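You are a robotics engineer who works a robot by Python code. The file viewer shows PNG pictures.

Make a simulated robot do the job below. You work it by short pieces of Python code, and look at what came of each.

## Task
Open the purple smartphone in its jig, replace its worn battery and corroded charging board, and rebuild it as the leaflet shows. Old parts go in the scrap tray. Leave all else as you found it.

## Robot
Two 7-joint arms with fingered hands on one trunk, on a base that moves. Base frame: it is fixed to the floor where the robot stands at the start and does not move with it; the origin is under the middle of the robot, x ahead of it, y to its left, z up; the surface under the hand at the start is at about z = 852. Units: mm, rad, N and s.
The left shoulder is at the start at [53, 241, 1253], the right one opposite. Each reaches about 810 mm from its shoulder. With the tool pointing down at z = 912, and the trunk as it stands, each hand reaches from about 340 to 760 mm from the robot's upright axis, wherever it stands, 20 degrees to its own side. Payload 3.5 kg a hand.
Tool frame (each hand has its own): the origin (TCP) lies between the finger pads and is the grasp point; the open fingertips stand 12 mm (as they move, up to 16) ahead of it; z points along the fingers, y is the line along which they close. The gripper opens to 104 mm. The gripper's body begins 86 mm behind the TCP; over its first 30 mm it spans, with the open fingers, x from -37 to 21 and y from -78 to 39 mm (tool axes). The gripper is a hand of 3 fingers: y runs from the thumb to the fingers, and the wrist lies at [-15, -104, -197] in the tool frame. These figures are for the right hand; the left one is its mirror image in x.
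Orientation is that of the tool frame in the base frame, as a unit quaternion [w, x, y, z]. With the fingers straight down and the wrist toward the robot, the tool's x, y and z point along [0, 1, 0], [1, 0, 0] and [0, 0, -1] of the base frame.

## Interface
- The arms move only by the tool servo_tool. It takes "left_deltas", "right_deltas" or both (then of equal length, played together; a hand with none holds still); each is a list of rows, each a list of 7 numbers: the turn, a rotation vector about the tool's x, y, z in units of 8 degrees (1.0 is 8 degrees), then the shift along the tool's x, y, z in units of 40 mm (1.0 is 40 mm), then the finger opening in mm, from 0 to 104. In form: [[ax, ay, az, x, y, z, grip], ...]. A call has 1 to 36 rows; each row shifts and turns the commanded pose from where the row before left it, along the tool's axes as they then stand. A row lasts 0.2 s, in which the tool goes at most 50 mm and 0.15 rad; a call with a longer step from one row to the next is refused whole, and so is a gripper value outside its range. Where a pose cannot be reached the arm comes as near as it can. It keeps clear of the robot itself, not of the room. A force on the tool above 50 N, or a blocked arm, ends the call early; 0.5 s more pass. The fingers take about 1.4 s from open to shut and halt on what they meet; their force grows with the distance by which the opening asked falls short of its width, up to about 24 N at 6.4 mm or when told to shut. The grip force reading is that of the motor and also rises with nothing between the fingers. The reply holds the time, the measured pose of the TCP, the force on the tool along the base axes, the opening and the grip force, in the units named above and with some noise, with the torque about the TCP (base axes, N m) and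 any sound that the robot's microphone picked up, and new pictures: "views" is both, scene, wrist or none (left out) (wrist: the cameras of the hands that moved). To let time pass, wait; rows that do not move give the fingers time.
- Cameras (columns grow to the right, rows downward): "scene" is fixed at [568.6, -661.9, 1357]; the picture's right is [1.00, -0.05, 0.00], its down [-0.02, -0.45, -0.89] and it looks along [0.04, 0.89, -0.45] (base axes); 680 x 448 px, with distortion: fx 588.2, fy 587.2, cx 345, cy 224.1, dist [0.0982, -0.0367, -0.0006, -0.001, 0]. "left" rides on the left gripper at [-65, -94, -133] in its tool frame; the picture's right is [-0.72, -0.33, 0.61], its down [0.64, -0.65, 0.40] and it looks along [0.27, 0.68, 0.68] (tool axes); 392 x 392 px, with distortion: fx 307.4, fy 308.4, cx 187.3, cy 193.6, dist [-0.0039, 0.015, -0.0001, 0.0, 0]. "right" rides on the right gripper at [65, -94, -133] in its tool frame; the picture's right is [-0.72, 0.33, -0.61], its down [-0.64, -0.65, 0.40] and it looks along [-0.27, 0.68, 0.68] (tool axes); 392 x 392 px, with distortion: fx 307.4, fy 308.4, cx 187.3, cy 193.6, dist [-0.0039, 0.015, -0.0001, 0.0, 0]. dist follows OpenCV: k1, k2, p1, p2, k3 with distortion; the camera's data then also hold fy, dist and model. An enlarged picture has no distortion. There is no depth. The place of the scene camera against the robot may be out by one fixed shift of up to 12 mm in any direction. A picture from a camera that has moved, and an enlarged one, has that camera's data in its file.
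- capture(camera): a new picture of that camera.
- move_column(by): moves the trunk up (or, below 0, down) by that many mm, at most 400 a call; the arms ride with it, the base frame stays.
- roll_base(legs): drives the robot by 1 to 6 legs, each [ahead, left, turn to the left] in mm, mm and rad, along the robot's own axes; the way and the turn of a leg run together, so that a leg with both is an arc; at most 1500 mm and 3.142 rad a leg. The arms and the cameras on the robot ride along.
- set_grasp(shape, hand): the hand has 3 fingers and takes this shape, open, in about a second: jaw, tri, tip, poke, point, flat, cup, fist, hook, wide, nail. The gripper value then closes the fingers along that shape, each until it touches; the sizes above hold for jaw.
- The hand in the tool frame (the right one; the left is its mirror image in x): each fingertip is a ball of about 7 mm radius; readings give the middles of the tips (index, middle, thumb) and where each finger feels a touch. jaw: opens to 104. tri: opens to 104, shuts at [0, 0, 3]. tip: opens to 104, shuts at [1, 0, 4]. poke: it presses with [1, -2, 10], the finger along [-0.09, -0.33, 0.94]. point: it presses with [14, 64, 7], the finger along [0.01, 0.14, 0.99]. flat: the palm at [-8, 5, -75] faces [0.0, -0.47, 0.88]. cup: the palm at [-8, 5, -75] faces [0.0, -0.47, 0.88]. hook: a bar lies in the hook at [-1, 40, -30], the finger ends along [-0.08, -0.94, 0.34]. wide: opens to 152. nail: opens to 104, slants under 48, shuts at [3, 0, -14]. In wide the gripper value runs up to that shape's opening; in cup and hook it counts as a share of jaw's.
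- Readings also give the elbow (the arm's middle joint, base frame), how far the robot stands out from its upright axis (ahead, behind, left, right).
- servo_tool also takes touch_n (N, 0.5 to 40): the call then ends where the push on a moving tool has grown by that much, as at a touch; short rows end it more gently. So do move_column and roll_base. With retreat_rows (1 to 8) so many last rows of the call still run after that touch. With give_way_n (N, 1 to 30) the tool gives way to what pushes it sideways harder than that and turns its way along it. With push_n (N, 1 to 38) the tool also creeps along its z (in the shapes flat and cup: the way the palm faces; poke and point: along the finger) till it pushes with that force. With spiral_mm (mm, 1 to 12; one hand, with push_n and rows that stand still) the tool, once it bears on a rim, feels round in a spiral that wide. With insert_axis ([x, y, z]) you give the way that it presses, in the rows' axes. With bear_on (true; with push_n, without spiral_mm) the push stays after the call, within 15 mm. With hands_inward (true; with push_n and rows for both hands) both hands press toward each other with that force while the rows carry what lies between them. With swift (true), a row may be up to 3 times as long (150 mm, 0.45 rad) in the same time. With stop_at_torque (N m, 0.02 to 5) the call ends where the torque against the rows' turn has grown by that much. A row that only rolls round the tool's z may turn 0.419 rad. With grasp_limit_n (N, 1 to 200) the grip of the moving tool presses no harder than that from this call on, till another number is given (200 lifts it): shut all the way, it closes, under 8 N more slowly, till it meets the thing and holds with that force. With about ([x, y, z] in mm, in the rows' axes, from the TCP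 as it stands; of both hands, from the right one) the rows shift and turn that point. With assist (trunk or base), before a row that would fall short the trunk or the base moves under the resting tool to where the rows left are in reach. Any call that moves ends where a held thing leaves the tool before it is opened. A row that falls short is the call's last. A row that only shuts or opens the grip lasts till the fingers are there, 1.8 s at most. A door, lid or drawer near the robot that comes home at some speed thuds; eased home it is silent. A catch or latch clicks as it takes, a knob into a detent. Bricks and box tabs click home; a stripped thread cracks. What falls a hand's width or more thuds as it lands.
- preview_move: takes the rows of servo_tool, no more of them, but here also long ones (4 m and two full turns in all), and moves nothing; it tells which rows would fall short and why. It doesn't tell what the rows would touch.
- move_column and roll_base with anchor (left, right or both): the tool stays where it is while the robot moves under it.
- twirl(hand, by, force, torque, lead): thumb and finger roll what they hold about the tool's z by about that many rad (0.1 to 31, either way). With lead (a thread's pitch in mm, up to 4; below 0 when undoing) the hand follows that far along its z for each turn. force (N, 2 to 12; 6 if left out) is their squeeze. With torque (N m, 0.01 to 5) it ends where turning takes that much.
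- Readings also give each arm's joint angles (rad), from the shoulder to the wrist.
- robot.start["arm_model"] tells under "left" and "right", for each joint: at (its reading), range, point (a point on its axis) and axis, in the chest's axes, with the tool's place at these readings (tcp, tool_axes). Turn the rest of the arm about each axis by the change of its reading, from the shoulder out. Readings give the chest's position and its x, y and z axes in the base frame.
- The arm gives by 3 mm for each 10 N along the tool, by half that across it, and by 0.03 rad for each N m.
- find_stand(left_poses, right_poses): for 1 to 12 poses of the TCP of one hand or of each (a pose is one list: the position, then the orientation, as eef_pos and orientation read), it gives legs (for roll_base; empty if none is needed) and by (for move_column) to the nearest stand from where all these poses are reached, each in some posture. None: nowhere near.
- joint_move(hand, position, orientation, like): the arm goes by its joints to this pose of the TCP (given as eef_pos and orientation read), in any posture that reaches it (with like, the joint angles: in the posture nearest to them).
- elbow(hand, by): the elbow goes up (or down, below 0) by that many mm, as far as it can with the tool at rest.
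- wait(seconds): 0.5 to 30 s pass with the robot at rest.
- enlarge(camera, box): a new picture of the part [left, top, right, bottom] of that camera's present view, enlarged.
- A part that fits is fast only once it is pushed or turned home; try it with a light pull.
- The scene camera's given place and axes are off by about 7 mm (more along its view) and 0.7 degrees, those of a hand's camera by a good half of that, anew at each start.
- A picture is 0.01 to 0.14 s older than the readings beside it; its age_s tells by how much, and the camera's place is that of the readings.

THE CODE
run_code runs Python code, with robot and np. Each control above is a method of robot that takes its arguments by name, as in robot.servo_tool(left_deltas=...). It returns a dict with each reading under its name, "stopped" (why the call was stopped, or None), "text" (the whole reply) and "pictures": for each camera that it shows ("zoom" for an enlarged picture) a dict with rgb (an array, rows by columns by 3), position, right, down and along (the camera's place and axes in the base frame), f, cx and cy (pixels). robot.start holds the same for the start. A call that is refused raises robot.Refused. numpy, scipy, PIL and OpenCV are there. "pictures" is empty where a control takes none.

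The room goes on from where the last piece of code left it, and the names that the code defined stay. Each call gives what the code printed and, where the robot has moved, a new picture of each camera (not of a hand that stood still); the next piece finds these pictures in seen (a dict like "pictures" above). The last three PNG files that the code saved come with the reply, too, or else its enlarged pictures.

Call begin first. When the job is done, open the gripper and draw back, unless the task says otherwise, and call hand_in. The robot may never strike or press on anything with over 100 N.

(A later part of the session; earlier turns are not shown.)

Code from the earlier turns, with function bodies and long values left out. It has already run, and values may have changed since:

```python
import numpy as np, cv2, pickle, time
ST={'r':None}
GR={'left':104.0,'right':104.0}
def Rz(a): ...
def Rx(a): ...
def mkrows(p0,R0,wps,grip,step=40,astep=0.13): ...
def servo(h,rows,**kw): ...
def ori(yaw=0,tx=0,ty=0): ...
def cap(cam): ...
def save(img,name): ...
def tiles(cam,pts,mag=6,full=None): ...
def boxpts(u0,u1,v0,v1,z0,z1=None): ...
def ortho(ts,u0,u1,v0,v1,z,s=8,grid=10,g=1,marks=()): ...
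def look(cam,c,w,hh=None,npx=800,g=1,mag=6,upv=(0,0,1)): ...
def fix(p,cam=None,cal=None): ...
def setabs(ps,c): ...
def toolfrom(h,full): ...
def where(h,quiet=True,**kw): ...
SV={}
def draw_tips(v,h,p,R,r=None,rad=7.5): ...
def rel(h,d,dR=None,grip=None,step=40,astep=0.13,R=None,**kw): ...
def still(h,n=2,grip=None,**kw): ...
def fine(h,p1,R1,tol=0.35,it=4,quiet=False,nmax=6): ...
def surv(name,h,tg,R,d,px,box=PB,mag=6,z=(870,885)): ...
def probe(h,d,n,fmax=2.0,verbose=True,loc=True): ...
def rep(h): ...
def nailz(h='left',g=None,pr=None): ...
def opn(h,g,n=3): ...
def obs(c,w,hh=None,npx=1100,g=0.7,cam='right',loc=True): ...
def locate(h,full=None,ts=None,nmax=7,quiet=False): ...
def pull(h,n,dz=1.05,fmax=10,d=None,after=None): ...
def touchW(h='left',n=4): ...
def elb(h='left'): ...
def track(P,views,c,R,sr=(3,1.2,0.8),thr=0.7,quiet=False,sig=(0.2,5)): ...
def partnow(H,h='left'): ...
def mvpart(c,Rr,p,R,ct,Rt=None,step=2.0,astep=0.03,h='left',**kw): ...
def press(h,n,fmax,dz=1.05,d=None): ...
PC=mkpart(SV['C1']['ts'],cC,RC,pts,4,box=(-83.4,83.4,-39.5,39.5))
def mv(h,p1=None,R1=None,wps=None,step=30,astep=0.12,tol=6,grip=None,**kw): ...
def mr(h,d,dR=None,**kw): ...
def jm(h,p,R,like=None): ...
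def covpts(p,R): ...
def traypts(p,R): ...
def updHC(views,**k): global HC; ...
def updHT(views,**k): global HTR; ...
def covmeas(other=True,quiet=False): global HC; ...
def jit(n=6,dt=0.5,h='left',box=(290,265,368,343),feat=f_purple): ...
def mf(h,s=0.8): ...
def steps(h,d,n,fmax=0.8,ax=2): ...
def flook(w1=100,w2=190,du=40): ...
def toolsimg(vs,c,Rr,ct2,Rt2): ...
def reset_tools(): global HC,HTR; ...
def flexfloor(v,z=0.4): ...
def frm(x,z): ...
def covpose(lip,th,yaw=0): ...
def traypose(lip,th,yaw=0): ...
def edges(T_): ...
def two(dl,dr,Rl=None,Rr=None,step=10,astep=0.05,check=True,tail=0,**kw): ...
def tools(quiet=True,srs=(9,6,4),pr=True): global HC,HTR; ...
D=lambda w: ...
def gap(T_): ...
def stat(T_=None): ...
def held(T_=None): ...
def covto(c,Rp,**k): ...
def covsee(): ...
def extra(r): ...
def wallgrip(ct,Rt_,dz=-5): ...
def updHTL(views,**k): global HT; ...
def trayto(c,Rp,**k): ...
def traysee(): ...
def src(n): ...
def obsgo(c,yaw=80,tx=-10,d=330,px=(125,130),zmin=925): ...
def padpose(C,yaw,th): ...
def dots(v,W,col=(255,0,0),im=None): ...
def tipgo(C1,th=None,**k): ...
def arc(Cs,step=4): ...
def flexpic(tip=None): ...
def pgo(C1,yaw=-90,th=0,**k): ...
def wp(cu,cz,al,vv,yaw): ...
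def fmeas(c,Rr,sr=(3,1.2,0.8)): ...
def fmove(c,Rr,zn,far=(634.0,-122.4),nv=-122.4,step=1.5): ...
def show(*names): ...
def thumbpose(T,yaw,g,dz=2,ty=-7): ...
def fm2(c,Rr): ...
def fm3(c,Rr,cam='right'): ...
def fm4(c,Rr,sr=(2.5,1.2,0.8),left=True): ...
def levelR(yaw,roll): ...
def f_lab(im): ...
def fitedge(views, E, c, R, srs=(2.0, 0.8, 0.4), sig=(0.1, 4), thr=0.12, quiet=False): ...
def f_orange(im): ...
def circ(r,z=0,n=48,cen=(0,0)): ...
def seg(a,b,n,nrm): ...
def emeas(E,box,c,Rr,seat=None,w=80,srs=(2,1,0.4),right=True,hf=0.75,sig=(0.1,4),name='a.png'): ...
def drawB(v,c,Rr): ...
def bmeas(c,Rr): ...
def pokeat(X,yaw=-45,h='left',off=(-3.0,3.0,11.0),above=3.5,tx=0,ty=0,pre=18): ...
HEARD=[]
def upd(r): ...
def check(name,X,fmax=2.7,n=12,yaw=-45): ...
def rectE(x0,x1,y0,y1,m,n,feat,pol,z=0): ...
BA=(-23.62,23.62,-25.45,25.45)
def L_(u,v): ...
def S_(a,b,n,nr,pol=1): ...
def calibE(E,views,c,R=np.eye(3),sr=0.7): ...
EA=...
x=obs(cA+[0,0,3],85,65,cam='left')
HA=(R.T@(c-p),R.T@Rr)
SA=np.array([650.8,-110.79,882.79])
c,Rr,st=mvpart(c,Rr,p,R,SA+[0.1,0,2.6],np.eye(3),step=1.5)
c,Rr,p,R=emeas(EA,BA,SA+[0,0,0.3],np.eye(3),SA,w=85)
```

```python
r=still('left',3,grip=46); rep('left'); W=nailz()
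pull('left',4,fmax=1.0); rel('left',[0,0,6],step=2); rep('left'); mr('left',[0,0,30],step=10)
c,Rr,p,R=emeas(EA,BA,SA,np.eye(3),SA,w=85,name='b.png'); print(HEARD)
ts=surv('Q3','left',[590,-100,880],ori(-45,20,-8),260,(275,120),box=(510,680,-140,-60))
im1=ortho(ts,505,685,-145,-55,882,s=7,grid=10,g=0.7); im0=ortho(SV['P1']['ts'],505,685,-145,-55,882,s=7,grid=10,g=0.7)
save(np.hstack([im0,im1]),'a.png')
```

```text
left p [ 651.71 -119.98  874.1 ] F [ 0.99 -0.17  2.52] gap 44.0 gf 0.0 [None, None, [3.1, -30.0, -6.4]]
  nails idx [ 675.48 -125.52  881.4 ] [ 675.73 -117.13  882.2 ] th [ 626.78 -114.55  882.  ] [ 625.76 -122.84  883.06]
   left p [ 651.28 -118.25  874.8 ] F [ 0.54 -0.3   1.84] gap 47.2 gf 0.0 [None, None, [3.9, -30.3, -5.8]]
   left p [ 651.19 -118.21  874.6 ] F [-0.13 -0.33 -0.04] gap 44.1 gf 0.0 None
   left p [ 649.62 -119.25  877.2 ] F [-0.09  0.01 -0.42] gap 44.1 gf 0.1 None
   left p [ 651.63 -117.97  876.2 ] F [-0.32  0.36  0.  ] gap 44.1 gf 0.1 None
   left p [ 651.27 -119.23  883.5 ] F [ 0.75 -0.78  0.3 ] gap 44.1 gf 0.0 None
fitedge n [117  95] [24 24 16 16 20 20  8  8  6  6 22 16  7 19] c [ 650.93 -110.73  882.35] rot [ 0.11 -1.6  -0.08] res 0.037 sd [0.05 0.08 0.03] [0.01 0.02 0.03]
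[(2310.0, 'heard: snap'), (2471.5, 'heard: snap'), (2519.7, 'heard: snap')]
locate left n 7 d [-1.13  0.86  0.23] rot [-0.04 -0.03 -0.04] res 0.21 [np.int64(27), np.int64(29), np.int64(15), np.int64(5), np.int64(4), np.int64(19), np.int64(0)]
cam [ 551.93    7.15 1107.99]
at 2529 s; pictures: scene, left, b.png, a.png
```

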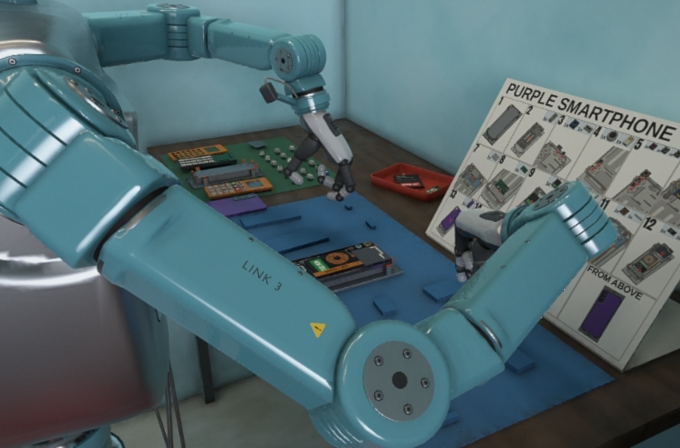

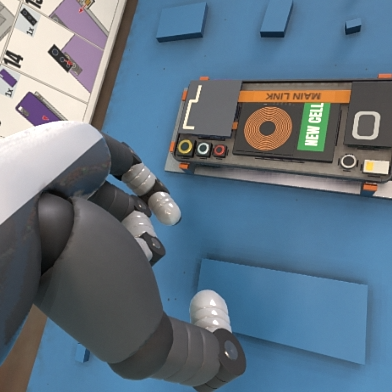

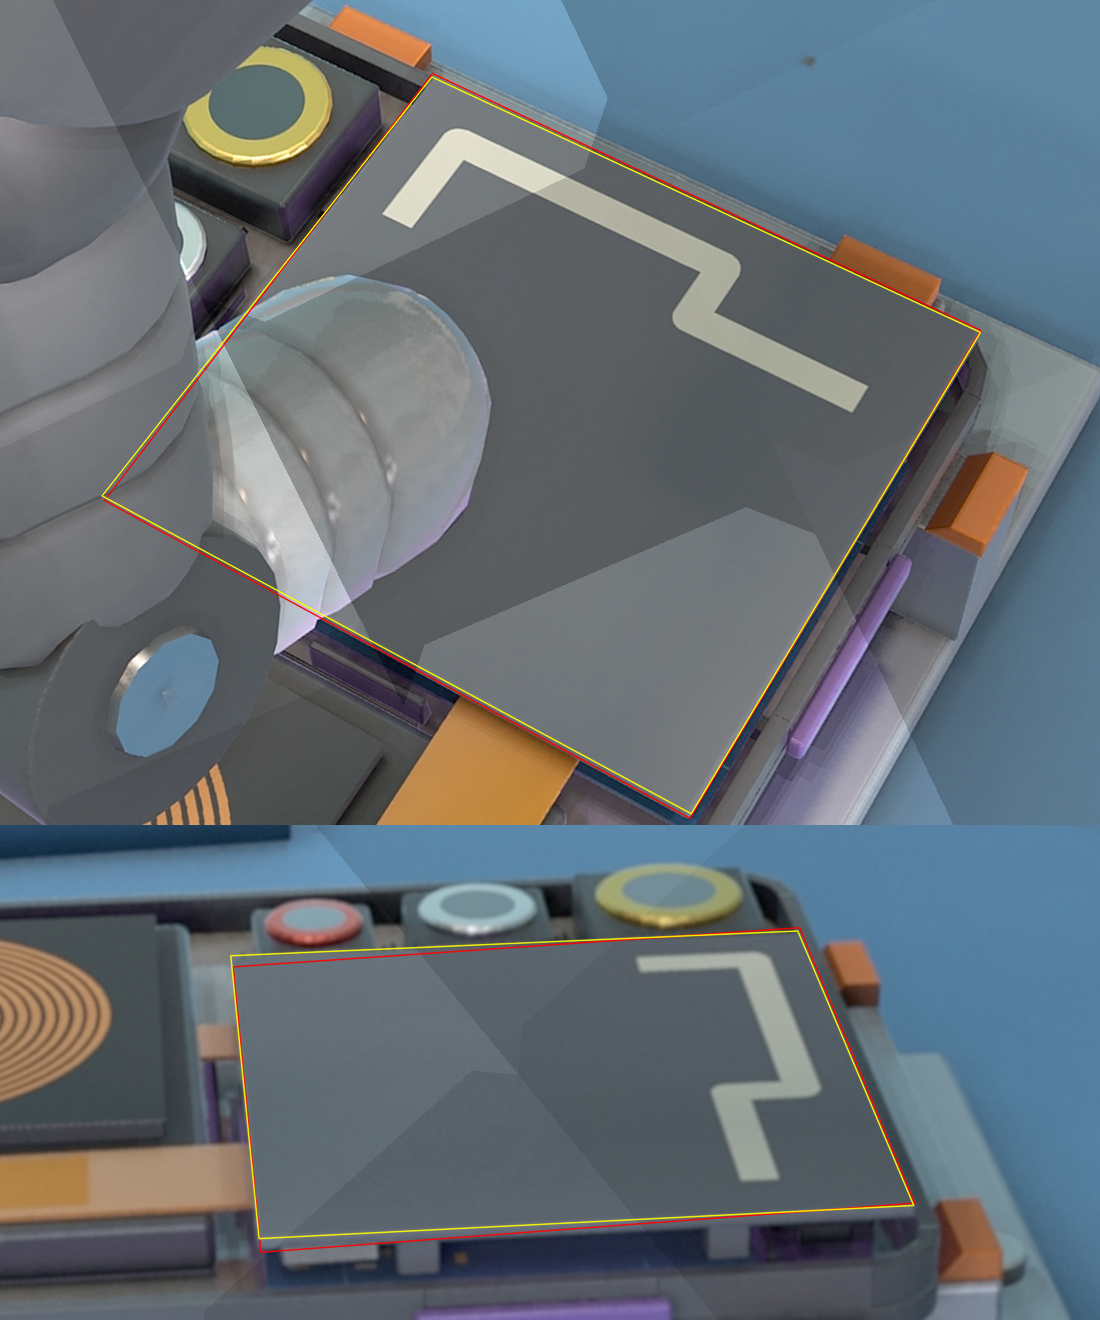

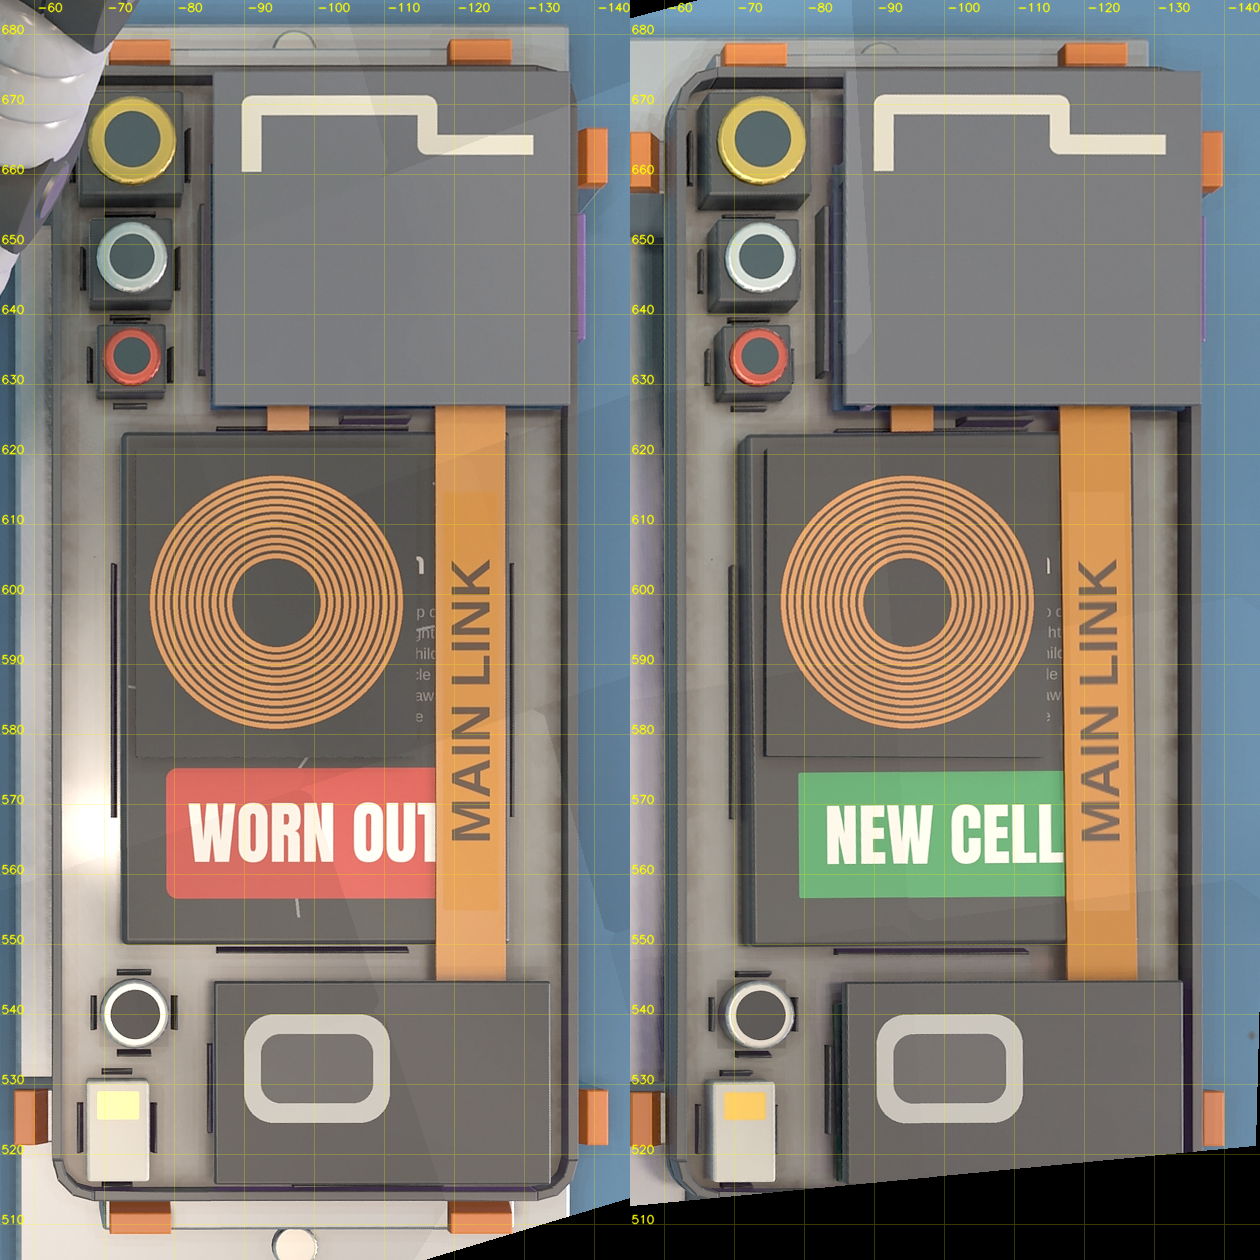

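```python
idx=[n for n in range(1,345) if any(k in src(n) for k in ('Rpu','covto','covsee','updHC'))]; print(idx)
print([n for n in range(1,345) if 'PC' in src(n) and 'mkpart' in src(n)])
show('covto','covsee','updHC','jm','roll','col','two','base','chest')
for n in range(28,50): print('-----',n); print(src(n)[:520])
```

```text
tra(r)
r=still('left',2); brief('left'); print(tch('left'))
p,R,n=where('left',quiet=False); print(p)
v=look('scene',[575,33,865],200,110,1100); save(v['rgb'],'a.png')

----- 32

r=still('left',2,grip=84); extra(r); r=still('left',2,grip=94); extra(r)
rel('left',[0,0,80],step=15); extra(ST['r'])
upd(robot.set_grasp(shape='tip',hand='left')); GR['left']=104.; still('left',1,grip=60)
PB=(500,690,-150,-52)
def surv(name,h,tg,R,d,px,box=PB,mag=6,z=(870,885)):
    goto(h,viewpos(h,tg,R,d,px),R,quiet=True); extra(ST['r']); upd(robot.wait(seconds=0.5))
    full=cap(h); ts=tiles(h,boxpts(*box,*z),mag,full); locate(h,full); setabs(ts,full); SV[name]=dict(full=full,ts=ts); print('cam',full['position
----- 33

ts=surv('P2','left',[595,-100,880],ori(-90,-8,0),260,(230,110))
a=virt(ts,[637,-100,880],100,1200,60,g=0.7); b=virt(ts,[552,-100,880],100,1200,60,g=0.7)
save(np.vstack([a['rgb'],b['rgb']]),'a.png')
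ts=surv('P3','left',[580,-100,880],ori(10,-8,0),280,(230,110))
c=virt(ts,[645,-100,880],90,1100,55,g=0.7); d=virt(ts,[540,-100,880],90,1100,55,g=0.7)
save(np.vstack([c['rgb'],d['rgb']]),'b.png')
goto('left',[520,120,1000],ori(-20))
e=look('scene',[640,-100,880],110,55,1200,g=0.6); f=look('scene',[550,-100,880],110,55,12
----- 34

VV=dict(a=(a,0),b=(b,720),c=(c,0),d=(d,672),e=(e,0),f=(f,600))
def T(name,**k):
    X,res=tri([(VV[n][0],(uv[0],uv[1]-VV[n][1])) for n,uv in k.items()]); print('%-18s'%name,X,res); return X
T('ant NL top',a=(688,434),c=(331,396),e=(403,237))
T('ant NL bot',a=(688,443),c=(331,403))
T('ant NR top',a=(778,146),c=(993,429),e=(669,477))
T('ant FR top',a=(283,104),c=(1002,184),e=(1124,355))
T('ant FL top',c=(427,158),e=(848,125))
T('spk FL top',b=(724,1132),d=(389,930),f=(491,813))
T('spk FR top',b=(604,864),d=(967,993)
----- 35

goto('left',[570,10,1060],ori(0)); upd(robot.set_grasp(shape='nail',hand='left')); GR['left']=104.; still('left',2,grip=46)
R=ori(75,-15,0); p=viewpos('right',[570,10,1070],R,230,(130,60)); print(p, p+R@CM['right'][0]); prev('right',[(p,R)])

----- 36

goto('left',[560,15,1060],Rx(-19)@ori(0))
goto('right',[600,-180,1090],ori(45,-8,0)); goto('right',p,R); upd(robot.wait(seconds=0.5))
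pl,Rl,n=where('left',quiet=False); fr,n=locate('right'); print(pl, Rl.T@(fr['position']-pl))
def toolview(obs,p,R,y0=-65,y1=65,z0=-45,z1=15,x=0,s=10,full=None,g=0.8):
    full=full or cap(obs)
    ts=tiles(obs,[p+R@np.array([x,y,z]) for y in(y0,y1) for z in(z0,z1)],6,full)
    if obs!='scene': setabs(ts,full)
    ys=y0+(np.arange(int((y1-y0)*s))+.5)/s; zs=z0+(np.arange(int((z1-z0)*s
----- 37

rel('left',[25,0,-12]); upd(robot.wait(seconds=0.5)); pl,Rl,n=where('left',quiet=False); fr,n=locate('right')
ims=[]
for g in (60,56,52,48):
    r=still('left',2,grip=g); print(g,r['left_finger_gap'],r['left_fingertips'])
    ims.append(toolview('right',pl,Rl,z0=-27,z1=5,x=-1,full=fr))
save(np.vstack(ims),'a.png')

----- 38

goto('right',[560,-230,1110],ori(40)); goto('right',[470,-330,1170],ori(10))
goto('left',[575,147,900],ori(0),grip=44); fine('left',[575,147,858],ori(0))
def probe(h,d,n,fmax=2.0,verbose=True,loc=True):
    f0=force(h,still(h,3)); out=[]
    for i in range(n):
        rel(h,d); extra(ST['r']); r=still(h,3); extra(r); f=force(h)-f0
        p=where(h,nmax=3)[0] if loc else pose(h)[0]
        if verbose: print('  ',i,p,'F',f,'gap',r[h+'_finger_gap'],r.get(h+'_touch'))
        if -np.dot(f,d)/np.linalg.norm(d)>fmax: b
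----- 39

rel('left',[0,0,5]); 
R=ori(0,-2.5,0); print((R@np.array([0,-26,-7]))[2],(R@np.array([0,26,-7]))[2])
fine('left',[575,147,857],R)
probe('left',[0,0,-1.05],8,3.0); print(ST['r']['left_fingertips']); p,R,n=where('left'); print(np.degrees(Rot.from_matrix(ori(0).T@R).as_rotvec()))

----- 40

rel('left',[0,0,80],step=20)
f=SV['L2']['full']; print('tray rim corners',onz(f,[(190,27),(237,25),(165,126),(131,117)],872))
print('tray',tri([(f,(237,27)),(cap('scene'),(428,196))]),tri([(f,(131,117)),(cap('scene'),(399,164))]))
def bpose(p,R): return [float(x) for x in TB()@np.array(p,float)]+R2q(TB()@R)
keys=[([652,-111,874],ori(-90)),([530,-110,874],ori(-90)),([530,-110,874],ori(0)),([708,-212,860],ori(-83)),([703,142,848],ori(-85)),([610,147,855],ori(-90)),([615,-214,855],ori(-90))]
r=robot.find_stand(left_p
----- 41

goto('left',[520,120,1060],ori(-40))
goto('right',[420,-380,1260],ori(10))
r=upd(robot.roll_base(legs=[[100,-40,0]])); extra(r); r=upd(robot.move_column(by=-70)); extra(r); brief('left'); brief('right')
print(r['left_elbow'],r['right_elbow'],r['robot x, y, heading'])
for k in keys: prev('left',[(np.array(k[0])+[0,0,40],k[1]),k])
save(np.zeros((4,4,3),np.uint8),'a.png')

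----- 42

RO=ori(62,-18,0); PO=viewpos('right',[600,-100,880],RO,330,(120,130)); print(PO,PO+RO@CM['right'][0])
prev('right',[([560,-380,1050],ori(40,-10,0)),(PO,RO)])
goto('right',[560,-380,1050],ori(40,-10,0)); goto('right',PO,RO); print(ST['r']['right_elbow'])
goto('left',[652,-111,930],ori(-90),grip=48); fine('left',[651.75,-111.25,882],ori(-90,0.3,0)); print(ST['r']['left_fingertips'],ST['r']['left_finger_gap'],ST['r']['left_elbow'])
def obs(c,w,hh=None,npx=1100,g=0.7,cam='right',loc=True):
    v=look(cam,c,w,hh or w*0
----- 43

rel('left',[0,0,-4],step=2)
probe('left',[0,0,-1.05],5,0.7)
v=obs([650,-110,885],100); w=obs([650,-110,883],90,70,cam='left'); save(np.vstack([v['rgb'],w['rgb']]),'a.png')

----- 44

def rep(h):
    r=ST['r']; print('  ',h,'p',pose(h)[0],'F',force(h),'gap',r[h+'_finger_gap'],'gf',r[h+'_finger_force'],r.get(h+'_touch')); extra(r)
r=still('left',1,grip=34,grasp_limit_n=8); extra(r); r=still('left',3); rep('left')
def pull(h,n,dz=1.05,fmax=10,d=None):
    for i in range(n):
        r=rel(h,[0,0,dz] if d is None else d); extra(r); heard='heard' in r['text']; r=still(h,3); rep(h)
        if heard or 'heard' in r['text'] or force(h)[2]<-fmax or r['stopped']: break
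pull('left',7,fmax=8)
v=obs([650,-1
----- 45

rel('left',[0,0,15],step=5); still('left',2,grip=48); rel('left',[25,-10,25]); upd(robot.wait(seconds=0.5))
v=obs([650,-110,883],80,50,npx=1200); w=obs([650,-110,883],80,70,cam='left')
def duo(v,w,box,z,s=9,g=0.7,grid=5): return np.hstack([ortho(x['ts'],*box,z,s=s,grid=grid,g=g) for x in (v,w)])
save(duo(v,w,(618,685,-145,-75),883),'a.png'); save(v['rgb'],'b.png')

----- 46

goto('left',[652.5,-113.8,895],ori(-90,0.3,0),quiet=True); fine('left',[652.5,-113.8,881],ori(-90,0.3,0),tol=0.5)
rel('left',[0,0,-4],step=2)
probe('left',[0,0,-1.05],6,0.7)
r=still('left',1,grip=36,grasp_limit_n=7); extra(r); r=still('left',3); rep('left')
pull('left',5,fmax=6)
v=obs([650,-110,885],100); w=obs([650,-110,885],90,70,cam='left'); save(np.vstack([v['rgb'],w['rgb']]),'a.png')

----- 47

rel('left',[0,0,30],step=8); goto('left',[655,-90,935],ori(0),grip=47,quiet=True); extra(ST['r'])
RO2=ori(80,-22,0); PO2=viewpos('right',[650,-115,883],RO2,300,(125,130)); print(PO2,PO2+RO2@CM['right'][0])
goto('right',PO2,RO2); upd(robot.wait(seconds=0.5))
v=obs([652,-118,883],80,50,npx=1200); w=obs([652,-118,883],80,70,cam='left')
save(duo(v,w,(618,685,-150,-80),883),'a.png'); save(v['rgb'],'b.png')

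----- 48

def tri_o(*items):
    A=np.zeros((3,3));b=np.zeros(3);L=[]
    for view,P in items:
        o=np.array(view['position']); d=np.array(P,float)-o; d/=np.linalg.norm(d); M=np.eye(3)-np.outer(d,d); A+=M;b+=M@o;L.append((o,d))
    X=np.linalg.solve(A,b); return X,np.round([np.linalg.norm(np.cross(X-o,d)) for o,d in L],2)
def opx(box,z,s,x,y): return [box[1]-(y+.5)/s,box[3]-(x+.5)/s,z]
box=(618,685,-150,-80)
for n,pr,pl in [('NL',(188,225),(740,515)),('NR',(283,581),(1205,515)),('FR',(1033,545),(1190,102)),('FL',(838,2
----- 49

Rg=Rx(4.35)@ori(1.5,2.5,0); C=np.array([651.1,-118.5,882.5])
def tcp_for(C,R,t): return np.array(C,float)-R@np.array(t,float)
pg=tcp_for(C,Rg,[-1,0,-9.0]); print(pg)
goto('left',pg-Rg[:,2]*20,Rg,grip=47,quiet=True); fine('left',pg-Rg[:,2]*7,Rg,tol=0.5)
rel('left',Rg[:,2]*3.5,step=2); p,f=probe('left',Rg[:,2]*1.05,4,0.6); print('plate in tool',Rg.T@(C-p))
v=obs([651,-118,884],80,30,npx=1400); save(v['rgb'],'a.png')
at 2529 s; pictures: none, as the robot has not moved
```

```python
print(idx); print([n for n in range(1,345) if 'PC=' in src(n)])
show('covto','covsee','updHC','jm','roll','col','two','base','chest')
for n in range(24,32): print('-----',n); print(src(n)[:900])
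```

```text
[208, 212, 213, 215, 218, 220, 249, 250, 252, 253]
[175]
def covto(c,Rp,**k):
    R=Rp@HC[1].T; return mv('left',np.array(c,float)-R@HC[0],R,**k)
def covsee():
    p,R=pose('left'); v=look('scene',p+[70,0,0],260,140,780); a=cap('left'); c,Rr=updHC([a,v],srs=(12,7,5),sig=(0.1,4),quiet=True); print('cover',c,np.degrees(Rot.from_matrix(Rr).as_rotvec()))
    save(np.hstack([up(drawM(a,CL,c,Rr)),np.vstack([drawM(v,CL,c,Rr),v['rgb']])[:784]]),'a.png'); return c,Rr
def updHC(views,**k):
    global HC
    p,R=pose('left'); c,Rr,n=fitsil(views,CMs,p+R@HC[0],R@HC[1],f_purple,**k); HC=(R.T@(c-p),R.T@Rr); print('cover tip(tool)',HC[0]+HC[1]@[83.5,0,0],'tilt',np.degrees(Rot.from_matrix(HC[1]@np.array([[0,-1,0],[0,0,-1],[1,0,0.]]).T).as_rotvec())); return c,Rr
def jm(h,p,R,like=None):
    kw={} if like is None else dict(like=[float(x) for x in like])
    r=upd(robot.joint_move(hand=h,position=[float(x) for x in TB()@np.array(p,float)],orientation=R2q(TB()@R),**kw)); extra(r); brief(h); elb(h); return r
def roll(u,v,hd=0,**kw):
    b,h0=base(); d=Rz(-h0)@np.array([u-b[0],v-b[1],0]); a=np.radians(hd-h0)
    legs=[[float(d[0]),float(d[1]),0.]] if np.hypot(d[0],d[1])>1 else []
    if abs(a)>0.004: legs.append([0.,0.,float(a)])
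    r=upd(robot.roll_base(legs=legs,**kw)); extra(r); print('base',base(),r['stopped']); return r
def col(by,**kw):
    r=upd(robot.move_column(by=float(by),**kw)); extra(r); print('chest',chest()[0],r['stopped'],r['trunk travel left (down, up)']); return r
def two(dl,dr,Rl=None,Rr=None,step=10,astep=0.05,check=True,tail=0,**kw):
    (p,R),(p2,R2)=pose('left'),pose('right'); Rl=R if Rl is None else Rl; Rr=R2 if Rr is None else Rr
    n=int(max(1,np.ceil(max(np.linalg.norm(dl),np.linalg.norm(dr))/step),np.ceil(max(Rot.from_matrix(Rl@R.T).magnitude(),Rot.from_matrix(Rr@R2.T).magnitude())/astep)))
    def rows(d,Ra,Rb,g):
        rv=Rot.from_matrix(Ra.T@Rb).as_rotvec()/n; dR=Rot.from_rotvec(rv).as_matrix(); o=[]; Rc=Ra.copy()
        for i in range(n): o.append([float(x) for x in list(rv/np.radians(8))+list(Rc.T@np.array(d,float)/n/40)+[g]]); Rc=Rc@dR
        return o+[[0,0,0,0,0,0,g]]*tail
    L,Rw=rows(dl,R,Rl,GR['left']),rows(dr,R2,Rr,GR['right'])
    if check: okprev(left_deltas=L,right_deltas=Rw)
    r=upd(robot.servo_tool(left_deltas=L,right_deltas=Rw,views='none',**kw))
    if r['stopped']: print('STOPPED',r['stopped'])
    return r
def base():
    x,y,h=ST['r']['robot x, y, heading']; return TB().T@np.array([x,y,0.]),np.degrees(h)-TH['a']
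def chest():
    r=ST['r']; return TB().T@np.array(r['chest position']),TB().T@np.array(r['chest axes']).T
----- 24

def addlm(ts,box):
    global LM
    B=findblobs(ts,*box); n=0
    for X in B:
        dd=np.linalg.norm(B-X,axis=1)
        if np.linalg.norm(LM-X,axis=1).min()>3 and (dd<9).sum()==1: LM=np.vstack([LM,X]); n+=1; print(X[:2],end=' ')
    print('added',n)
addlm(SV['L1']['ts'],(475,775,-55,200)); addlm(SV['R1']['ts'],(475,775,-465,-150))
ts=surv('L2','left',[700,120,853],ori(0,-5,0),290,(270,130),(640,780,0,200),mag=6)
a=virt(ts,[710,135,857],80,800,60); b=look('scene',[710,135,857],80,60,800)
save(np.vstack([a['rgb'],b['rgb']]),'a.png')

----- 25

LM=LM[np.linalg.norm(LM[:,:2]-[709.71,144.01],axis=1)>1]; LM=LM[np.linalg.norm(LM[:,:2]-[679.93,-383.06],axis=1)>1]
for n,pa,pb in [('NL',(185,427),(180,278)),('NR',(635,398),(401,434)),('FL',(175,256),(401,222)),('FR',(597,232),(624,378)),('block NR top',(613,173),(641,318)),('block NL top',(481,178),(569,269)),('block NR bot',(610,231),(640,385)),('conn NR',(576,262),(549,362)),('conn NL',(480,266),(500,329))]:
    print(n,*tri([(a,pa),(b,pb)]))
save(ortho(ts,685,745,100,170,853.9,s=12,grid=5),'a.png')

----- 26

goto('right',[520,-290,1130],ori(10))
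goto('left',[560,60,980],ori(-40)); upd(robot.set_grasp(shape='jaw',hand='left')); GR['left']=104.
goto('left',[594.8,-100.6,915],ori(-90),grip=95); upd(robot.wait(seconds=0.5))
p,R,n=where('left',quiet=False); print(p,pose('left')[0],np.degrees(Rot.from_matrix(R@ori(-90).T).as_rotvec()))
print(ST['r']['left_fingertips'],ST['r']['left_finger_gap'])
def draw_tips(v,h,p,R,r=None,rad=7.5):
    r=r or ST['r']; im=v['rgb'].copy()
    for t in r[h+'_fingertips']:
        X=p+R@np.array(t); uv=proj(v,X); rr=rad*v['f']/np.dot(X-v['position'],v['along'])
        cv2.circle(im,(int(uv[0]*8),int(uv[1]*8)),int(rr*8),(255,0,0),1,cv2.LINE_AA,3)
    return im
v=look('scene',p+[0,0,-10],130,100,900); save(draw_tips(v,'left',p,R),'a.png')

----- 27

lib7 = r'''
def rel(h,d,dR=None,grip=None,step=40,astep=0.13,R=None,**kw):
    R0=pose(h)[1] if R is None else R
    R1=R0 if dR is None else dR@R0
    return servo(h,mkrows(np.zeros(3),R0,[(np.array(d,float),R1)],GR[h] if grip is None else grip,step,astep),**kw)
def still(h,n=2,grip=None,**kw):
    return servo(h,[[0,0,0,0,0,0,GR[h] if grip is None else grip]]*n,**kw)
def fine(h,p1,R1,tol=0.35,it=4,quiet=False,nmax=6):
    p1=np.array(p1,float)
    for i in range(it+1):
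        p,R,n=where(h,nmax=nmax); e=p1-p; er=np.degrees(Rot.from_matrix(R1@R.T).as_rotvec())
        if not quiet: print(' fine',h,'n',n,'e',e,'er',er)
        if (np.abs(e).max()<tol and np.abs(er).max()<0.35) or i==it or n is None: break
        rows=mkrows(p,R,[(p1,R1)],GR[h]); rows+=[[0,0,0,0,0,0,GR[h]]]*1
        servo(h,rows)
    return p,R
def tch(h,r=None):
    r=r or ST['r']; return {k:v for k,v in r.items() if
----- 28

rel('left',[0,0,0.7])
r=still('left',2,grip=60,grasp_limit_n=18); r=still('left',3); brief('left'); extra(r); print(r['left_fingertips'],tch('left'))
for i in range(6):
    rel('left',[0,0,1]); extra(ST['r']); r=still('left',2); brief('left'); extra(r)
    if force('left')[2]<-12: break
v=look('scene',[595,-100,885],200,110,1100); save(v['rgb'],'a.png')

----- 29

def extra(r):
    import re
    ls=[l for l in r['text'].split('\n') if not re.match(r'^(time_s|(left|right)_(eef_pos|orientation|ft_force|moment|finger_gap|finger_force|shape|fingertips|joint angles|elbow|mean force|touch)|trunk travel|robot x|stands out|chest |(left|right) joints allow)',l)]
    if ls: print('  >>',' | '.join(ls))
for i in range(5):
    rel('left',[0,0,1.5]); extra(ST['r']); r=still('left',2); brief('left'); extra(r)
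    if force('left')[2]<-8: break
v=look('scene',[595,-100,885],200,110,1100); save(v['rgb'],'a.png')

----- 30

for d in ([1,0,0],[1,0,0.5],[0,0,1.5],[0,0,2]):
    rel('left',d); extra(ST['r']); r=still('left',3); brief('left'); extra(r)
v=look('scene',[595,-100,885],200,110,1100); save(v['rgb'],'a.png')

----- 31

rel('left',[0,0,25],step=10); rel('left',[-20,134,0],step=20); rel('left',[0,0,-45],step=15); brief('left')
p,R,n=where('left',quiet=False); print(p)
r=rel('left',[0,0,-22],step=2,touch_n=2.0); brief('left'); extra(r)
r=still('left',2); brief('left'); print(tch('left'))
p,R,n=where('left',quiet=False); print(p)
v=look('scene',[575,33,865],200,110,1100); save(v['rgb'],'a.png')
at 2529 s; pictures: none, as the robot has not moved
```

```python
mv('left',[560,60,985],ori(-60),step=25); upd(robot.set_grasp(shape='jaw',hand='left')); GR['left']=104; opn('left',96)
mv('left',[490,234,945],ori(-90),step=25); elb(); upd(robot.wait(seconds=0.5)); print(ST['r']['left_fingertips'])
full=cap('left'); ts=tiles('left',boxpts(405,600,175,290,852,862),4,full); locate('left',full); setabs(ts,full)
c,Rr,n=track(PC,[ts],[503.6,233.9,859.3],np.eye(3),sr=(6,2,0.8),sig=(0.01,2))
save(ortho(ts,400,560,170,300,859.3,s=6,grid=10,g=0.8),'a.png'); save(ortho(ts,400,560,170,300,852,s=6,grid=10,g=0.8),'b.png')
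```

```text
elbow [ 244.81  432.76 1197.6 ] [1.431, 1.642, -1.503, 2.082, 2.133, -1.155, -1.326]
[[-5.8, 55.9, 4.4], [11.3, 55.6, 4.3], [-0.1, -56.7, 2.7]]
locate left n 7 d [-1.11 -0.15 -0.33] rot [-0.02 -0.03 -0.05] res 0.07 [np.int64(35), np.int64(12), np.int64(44), np.int64(39), np.int64(18), np.int64(6), np.int64(37)]
track n [11] c [503.14 235.13 860.33] rot [ 0.31  0.24 -0.77] res 0.009 sd [0.27 0.18 0.06] [0.05 0.1  0.22]
at 2535 s; pictures: scene, left, a.png, b.png
```

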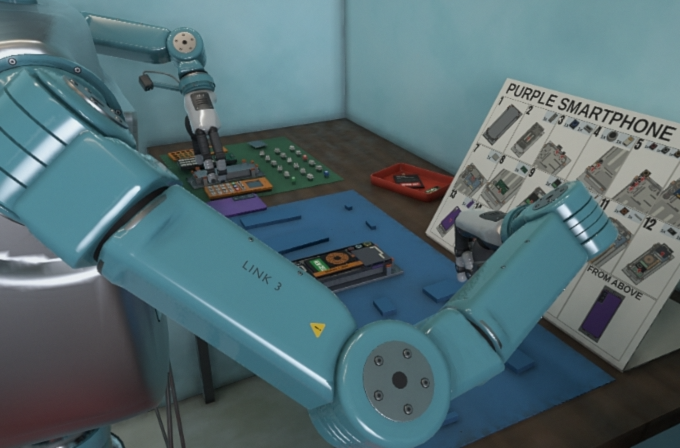

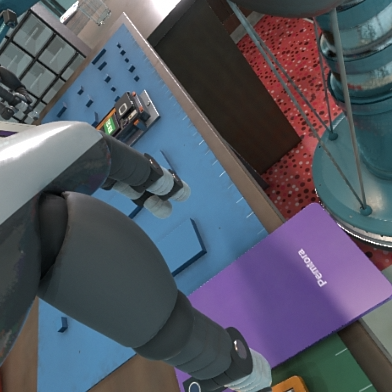

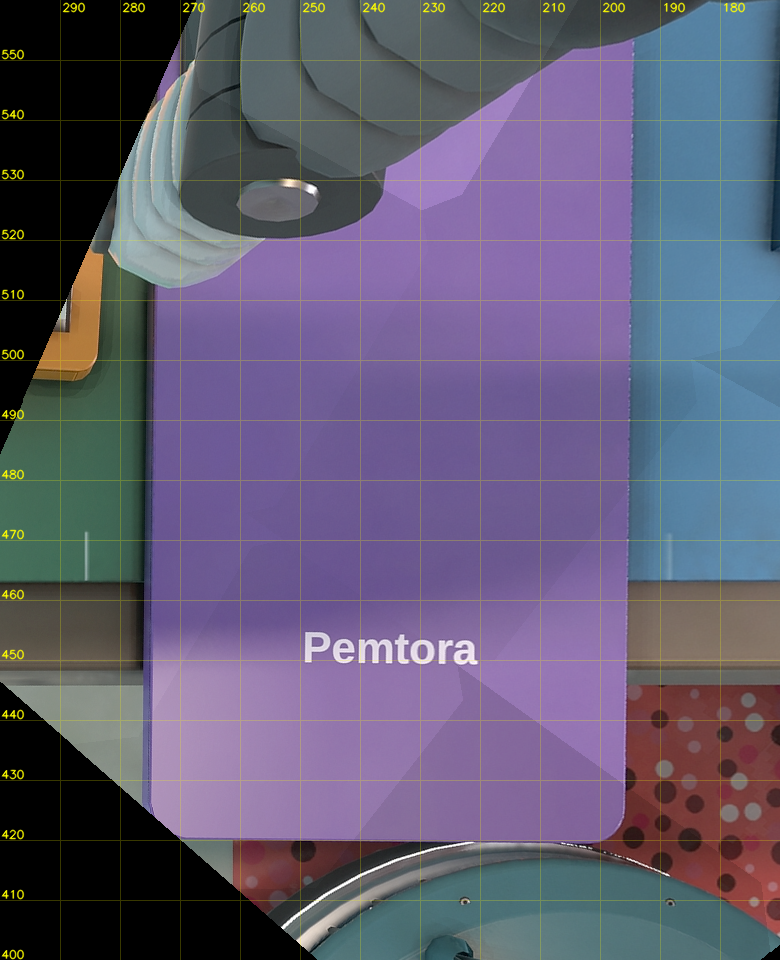

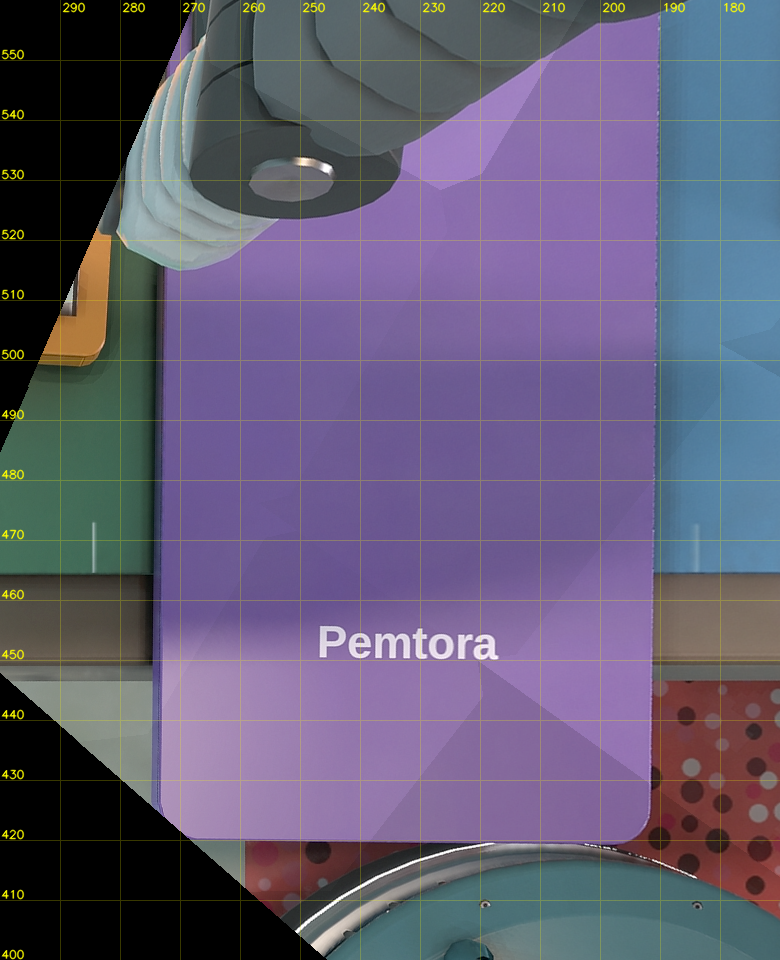

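```python
cC=np.array([503.3,235.0,859.35]); RC=Rz(-0.7); opn('left',88); TP=np.array(ST['r']['left_fingertips']); print(TP)
def jawpose(C,yaw,TP,dzt=-0.3,ty=0):
    F=TP[:2].mean(0); T=TP[2]; tx=0
    for i in range(3):
        R=ori(yaw,tx,ty); tx+=np.degrees(((R@F)[2]-(R@T)[2]+dzt)/np.linalg.norm(F-T))
    R=ori(yaw,tx,ty); m=(F+T)/2; m[0]=0; return np.array(C,float)-R@m,R
pg,Rg=jawpose([430.3,235.8,856.2],-90.7,TP); print(pg,pg+TP@Rg.T)
mv('left',wps=[([432,235,900],Rg),(pg+[0,0,22],Rg)],step=15); elb(); p,R=fine('left',pg+[0,0,14],Rg,it=2,tol=0.6); print(p+TP@R.T)
rel('left',[0,0,-7],step=2,touch_n=1.0); rep('left'); p,R,n=where('left'); print(n,p+TP@R.T)
p,f=probe('left',[0,0,-1.15],int(round((p[2]-pg[2])/1.15)),0.7); p,R,n=where('left'); print(p+TP@R.T)
s=look('scene',[440,235,862],110,70,1100,0.8); save(draw_tips(s,'left',p,R),'a.png')
```

```text
[[ -6.1  50.5   5.1]
 [ 11.   47.9   3.4]
 [ -0.3 -41.5   4.6]]
[430.35 239.65 860.63] [[423.63 189.23 855.5 ]
 [440.76 191.62 857.2 ]
 [430.55 281.15 856.05]]
   elbow [ 208.13  428.83 1200.8 ] [1.396, 1.768, -1.745, 2.176, 2.054, -0.974, -1.494]
 fine left n 5 e [ 3.2  -1.87 -6.43] er [ 0.04 -0.05 -0.22]
 fine left n 5 e [0.65 0.21 0.03] er [ 0.02 -0.01  0.23]
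 fine left n 6 e [ 1.07 -0.3  -0.33] er [ 0.01 -0.03  0.2 ]
[[422.38 189.55 869.84]
 [439.52 191.88 871.53]
 [429.62 281.45 870.37]]
   left p [433.81 240.64 868.  ] F [-0.75 -0.21  0.7 ] gap 88.0 gf 0.0 None
5 [[422.32 189.45 862.53]
 [439.46 191.79 864.21]
 [429.53 281.35 863.01]]
locate: only 1 landmarks
   0 [429.79 238.24 866.33] F [ 0.09  0.29 -0.26] gap 88.0 None
   1 [429.04 240.32 866.12] F [-0.04  0.17  0.32] gap 88.0 None
   2 [429.13 239.92 864.89] F [ 0.14  0.12 -0.19] gap 88.0 None
   locate doubtful 2 [-8.19  0.5  -0.42] 0.012710304384575707
   3 [425.39 240.39 863.83] F [-0.09 -0.15  0.05] gap 88.0 None
   4 [430.74 238.56 861.84] F [ 0.22 -0.18 -0.13] gap 88.0 None
   5 [430.73 239.83 861.47] F [-0.09  0.16 -0.31] gap 88.0 None
[[423.71 189.57 856.41]
 [440.86 191.87 858.1 ]
 [431.1  281.46 856.94]]
at 2548 s; pictures: scene, left, a.png
```

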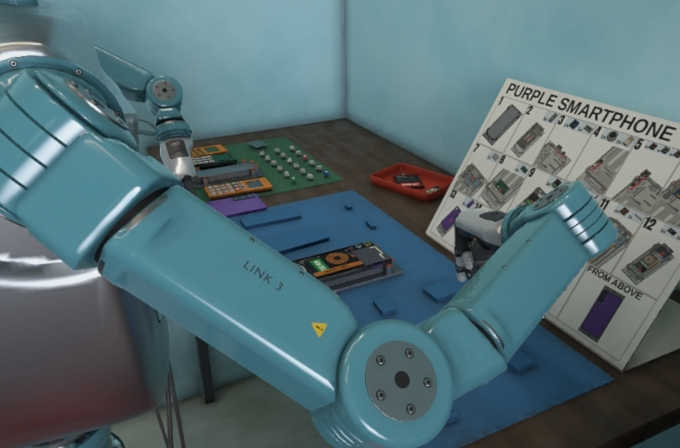

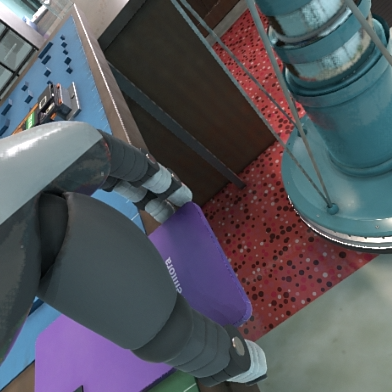

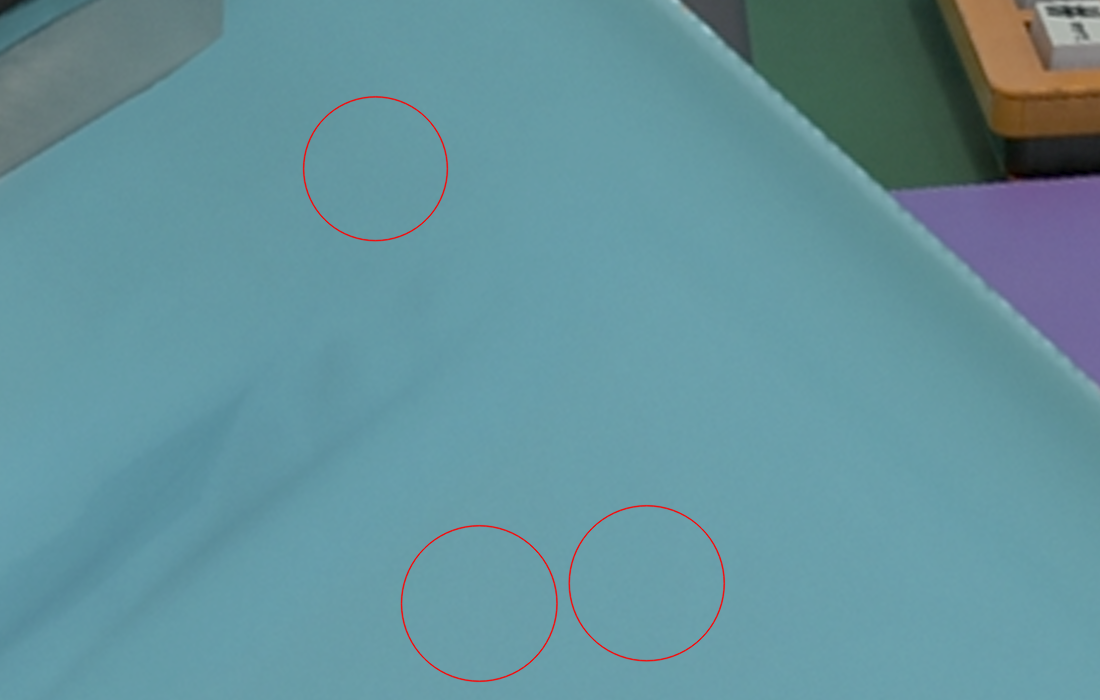

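```python
mr('right',[0,0,20],step=20); obsgo([535,-110,885],62,-18,320,(120,125)); still('left',2); rep('left'); TP=np.array(ST['r']['left_fingertips']); print(TP)
p,R,n=where('left'); print(n,p+TP@R.T)
s=look('scene',[440,235,862],110,70,1100,0.8); x=obs([430,235,858],125,90,cam='left',loc=False); save(np.vstack([draw_tips(s,'left',p,R),x['rgb']]),'a.png')
```

```text
observer tcp [ 526.71 -283.61  927.39] cam [ 408.05 -368.32 1024.83]
   elbow [ 261.6  -624.95 1060.  ] [0.058, 1.14, -0.218, 2.414, 1.342, -0.775, -0.342]
   left p [432.6  239.43 861.  ] F [ 0.05 -0.21 -0.05] gap 88.1 gf 0.0 None
[[ -5.3  51.4   4.8]
 [ 11.1  51.4   3.9]
 [  0.2 -50.5   2.4]]
5 [[424.81 187.51 856.16]
 [441.21 187.23 857.06]
 [432.04 289.3  858.55]]
at 2551 s; pictures: scene, right, a.png
```

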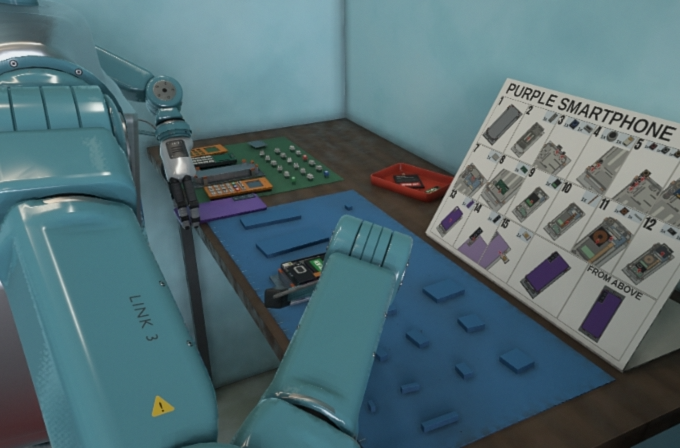

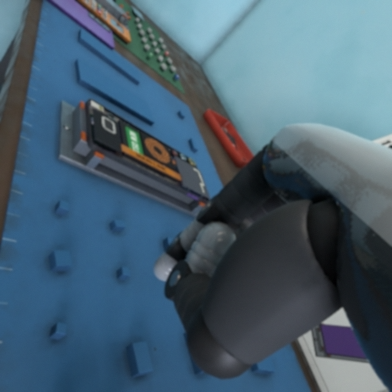

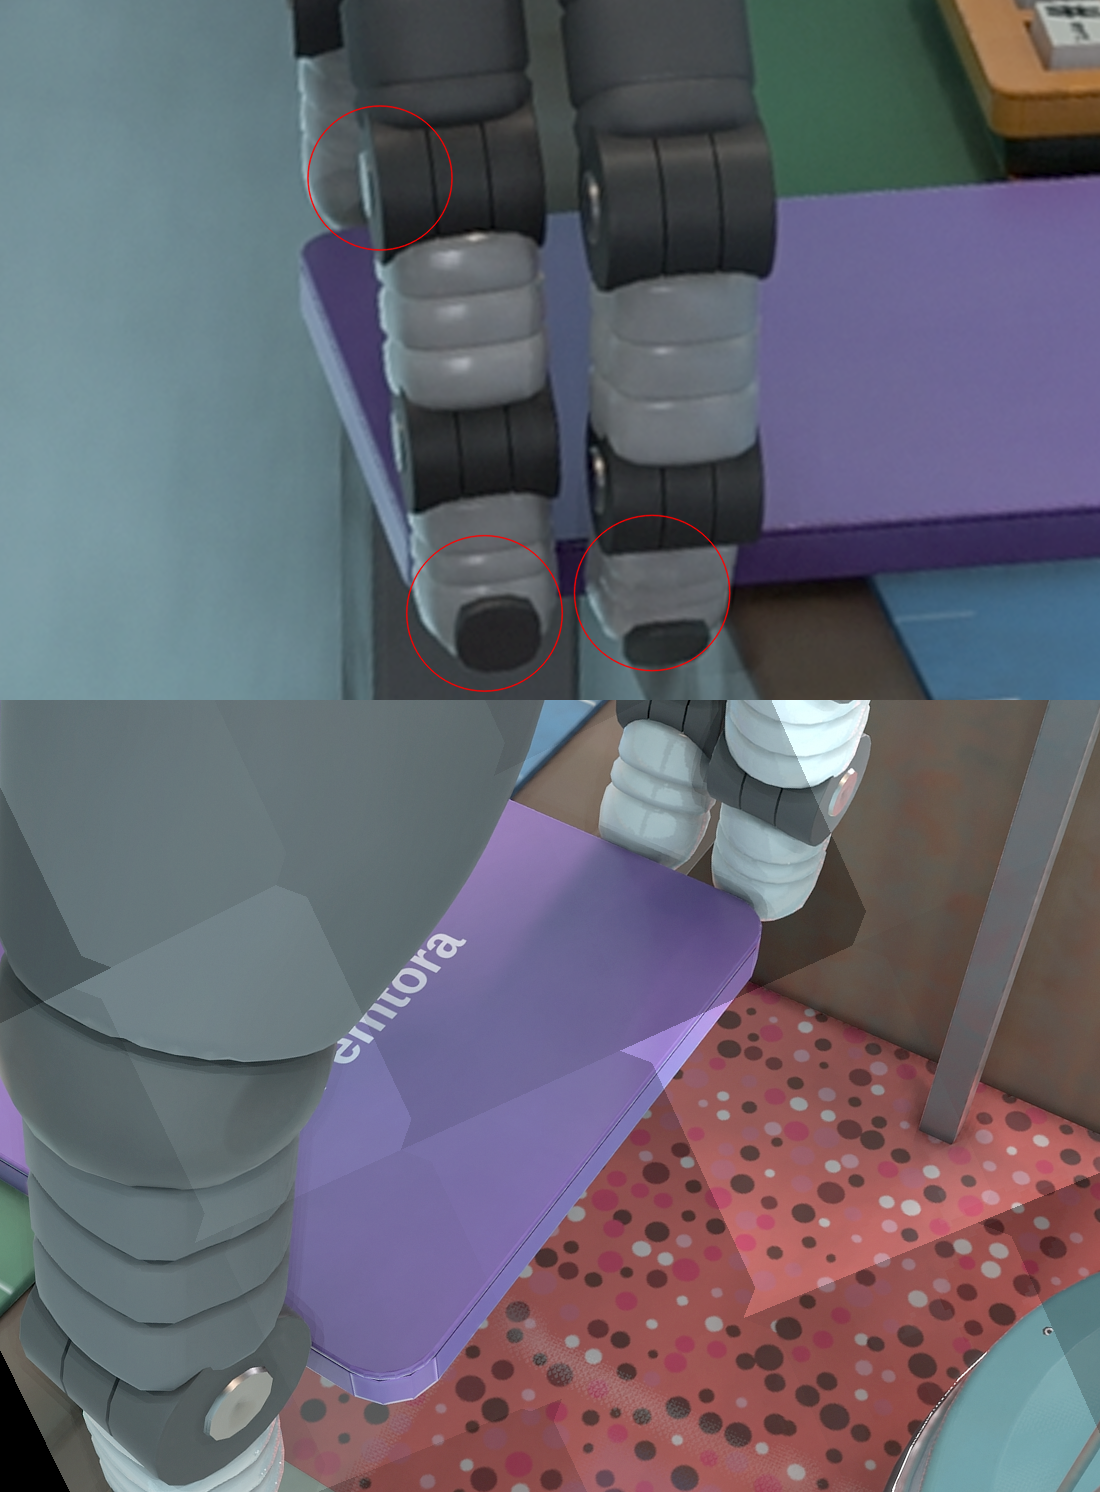

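```python
TPJ=np.array([[-5.6,51.5,4.5],[11.1,51.4,4.2],[0,-51.5,2.6]])
pg,Rg=jawpose([430.8,235.8,856.0],-90.7,TPJ); print(pg)
servo('left',mkrows(p,R,[(pg,Rg)],GR['left'],step=1.5)); still('left',2); rep('left'); p,R,n=where('left'); print(n,p+TPJ@R.T)
r=still('left',5,grip=62,grasp_limit_n=6); touchW(n=2)
s=look('scene',[470,235,862],160,80,1100,0.8); x=obs([430,235,858],125,90,cam='left',loc=False); save(np.vstack([s['rgb'],x['rgb']]),'a.png')
```

```text
[430.8  235.84 859.47]
   left p [433.48 235.3  857.9 ] F [-0.18  0.18 -0.33] gap 88.1 gf 0.1 None
7 [[424.1  185.79 855.39]
 [440.8  185.8  855.76]
 [430.27 288.78 856.16]]
   idx [-6.2  38.8   4.35] mid [11.3 39.4  4.1] th [ -0.25 -39.75   3.2 ] F [-0.08  0.07 -0.02] gap,gf [75.4  5.6] tips [ -6.5  44.1   3.9  -0.7 -45.7   2.8]
   tcp [429.95 236.75 859.02] touch world [array([423.6, 197.9, 855.1]), array([441.1, 197.3, 855.4]), array([429.9, 276.5, 855.4])]
at 2555 s; pictures: scene, left, a.png
```

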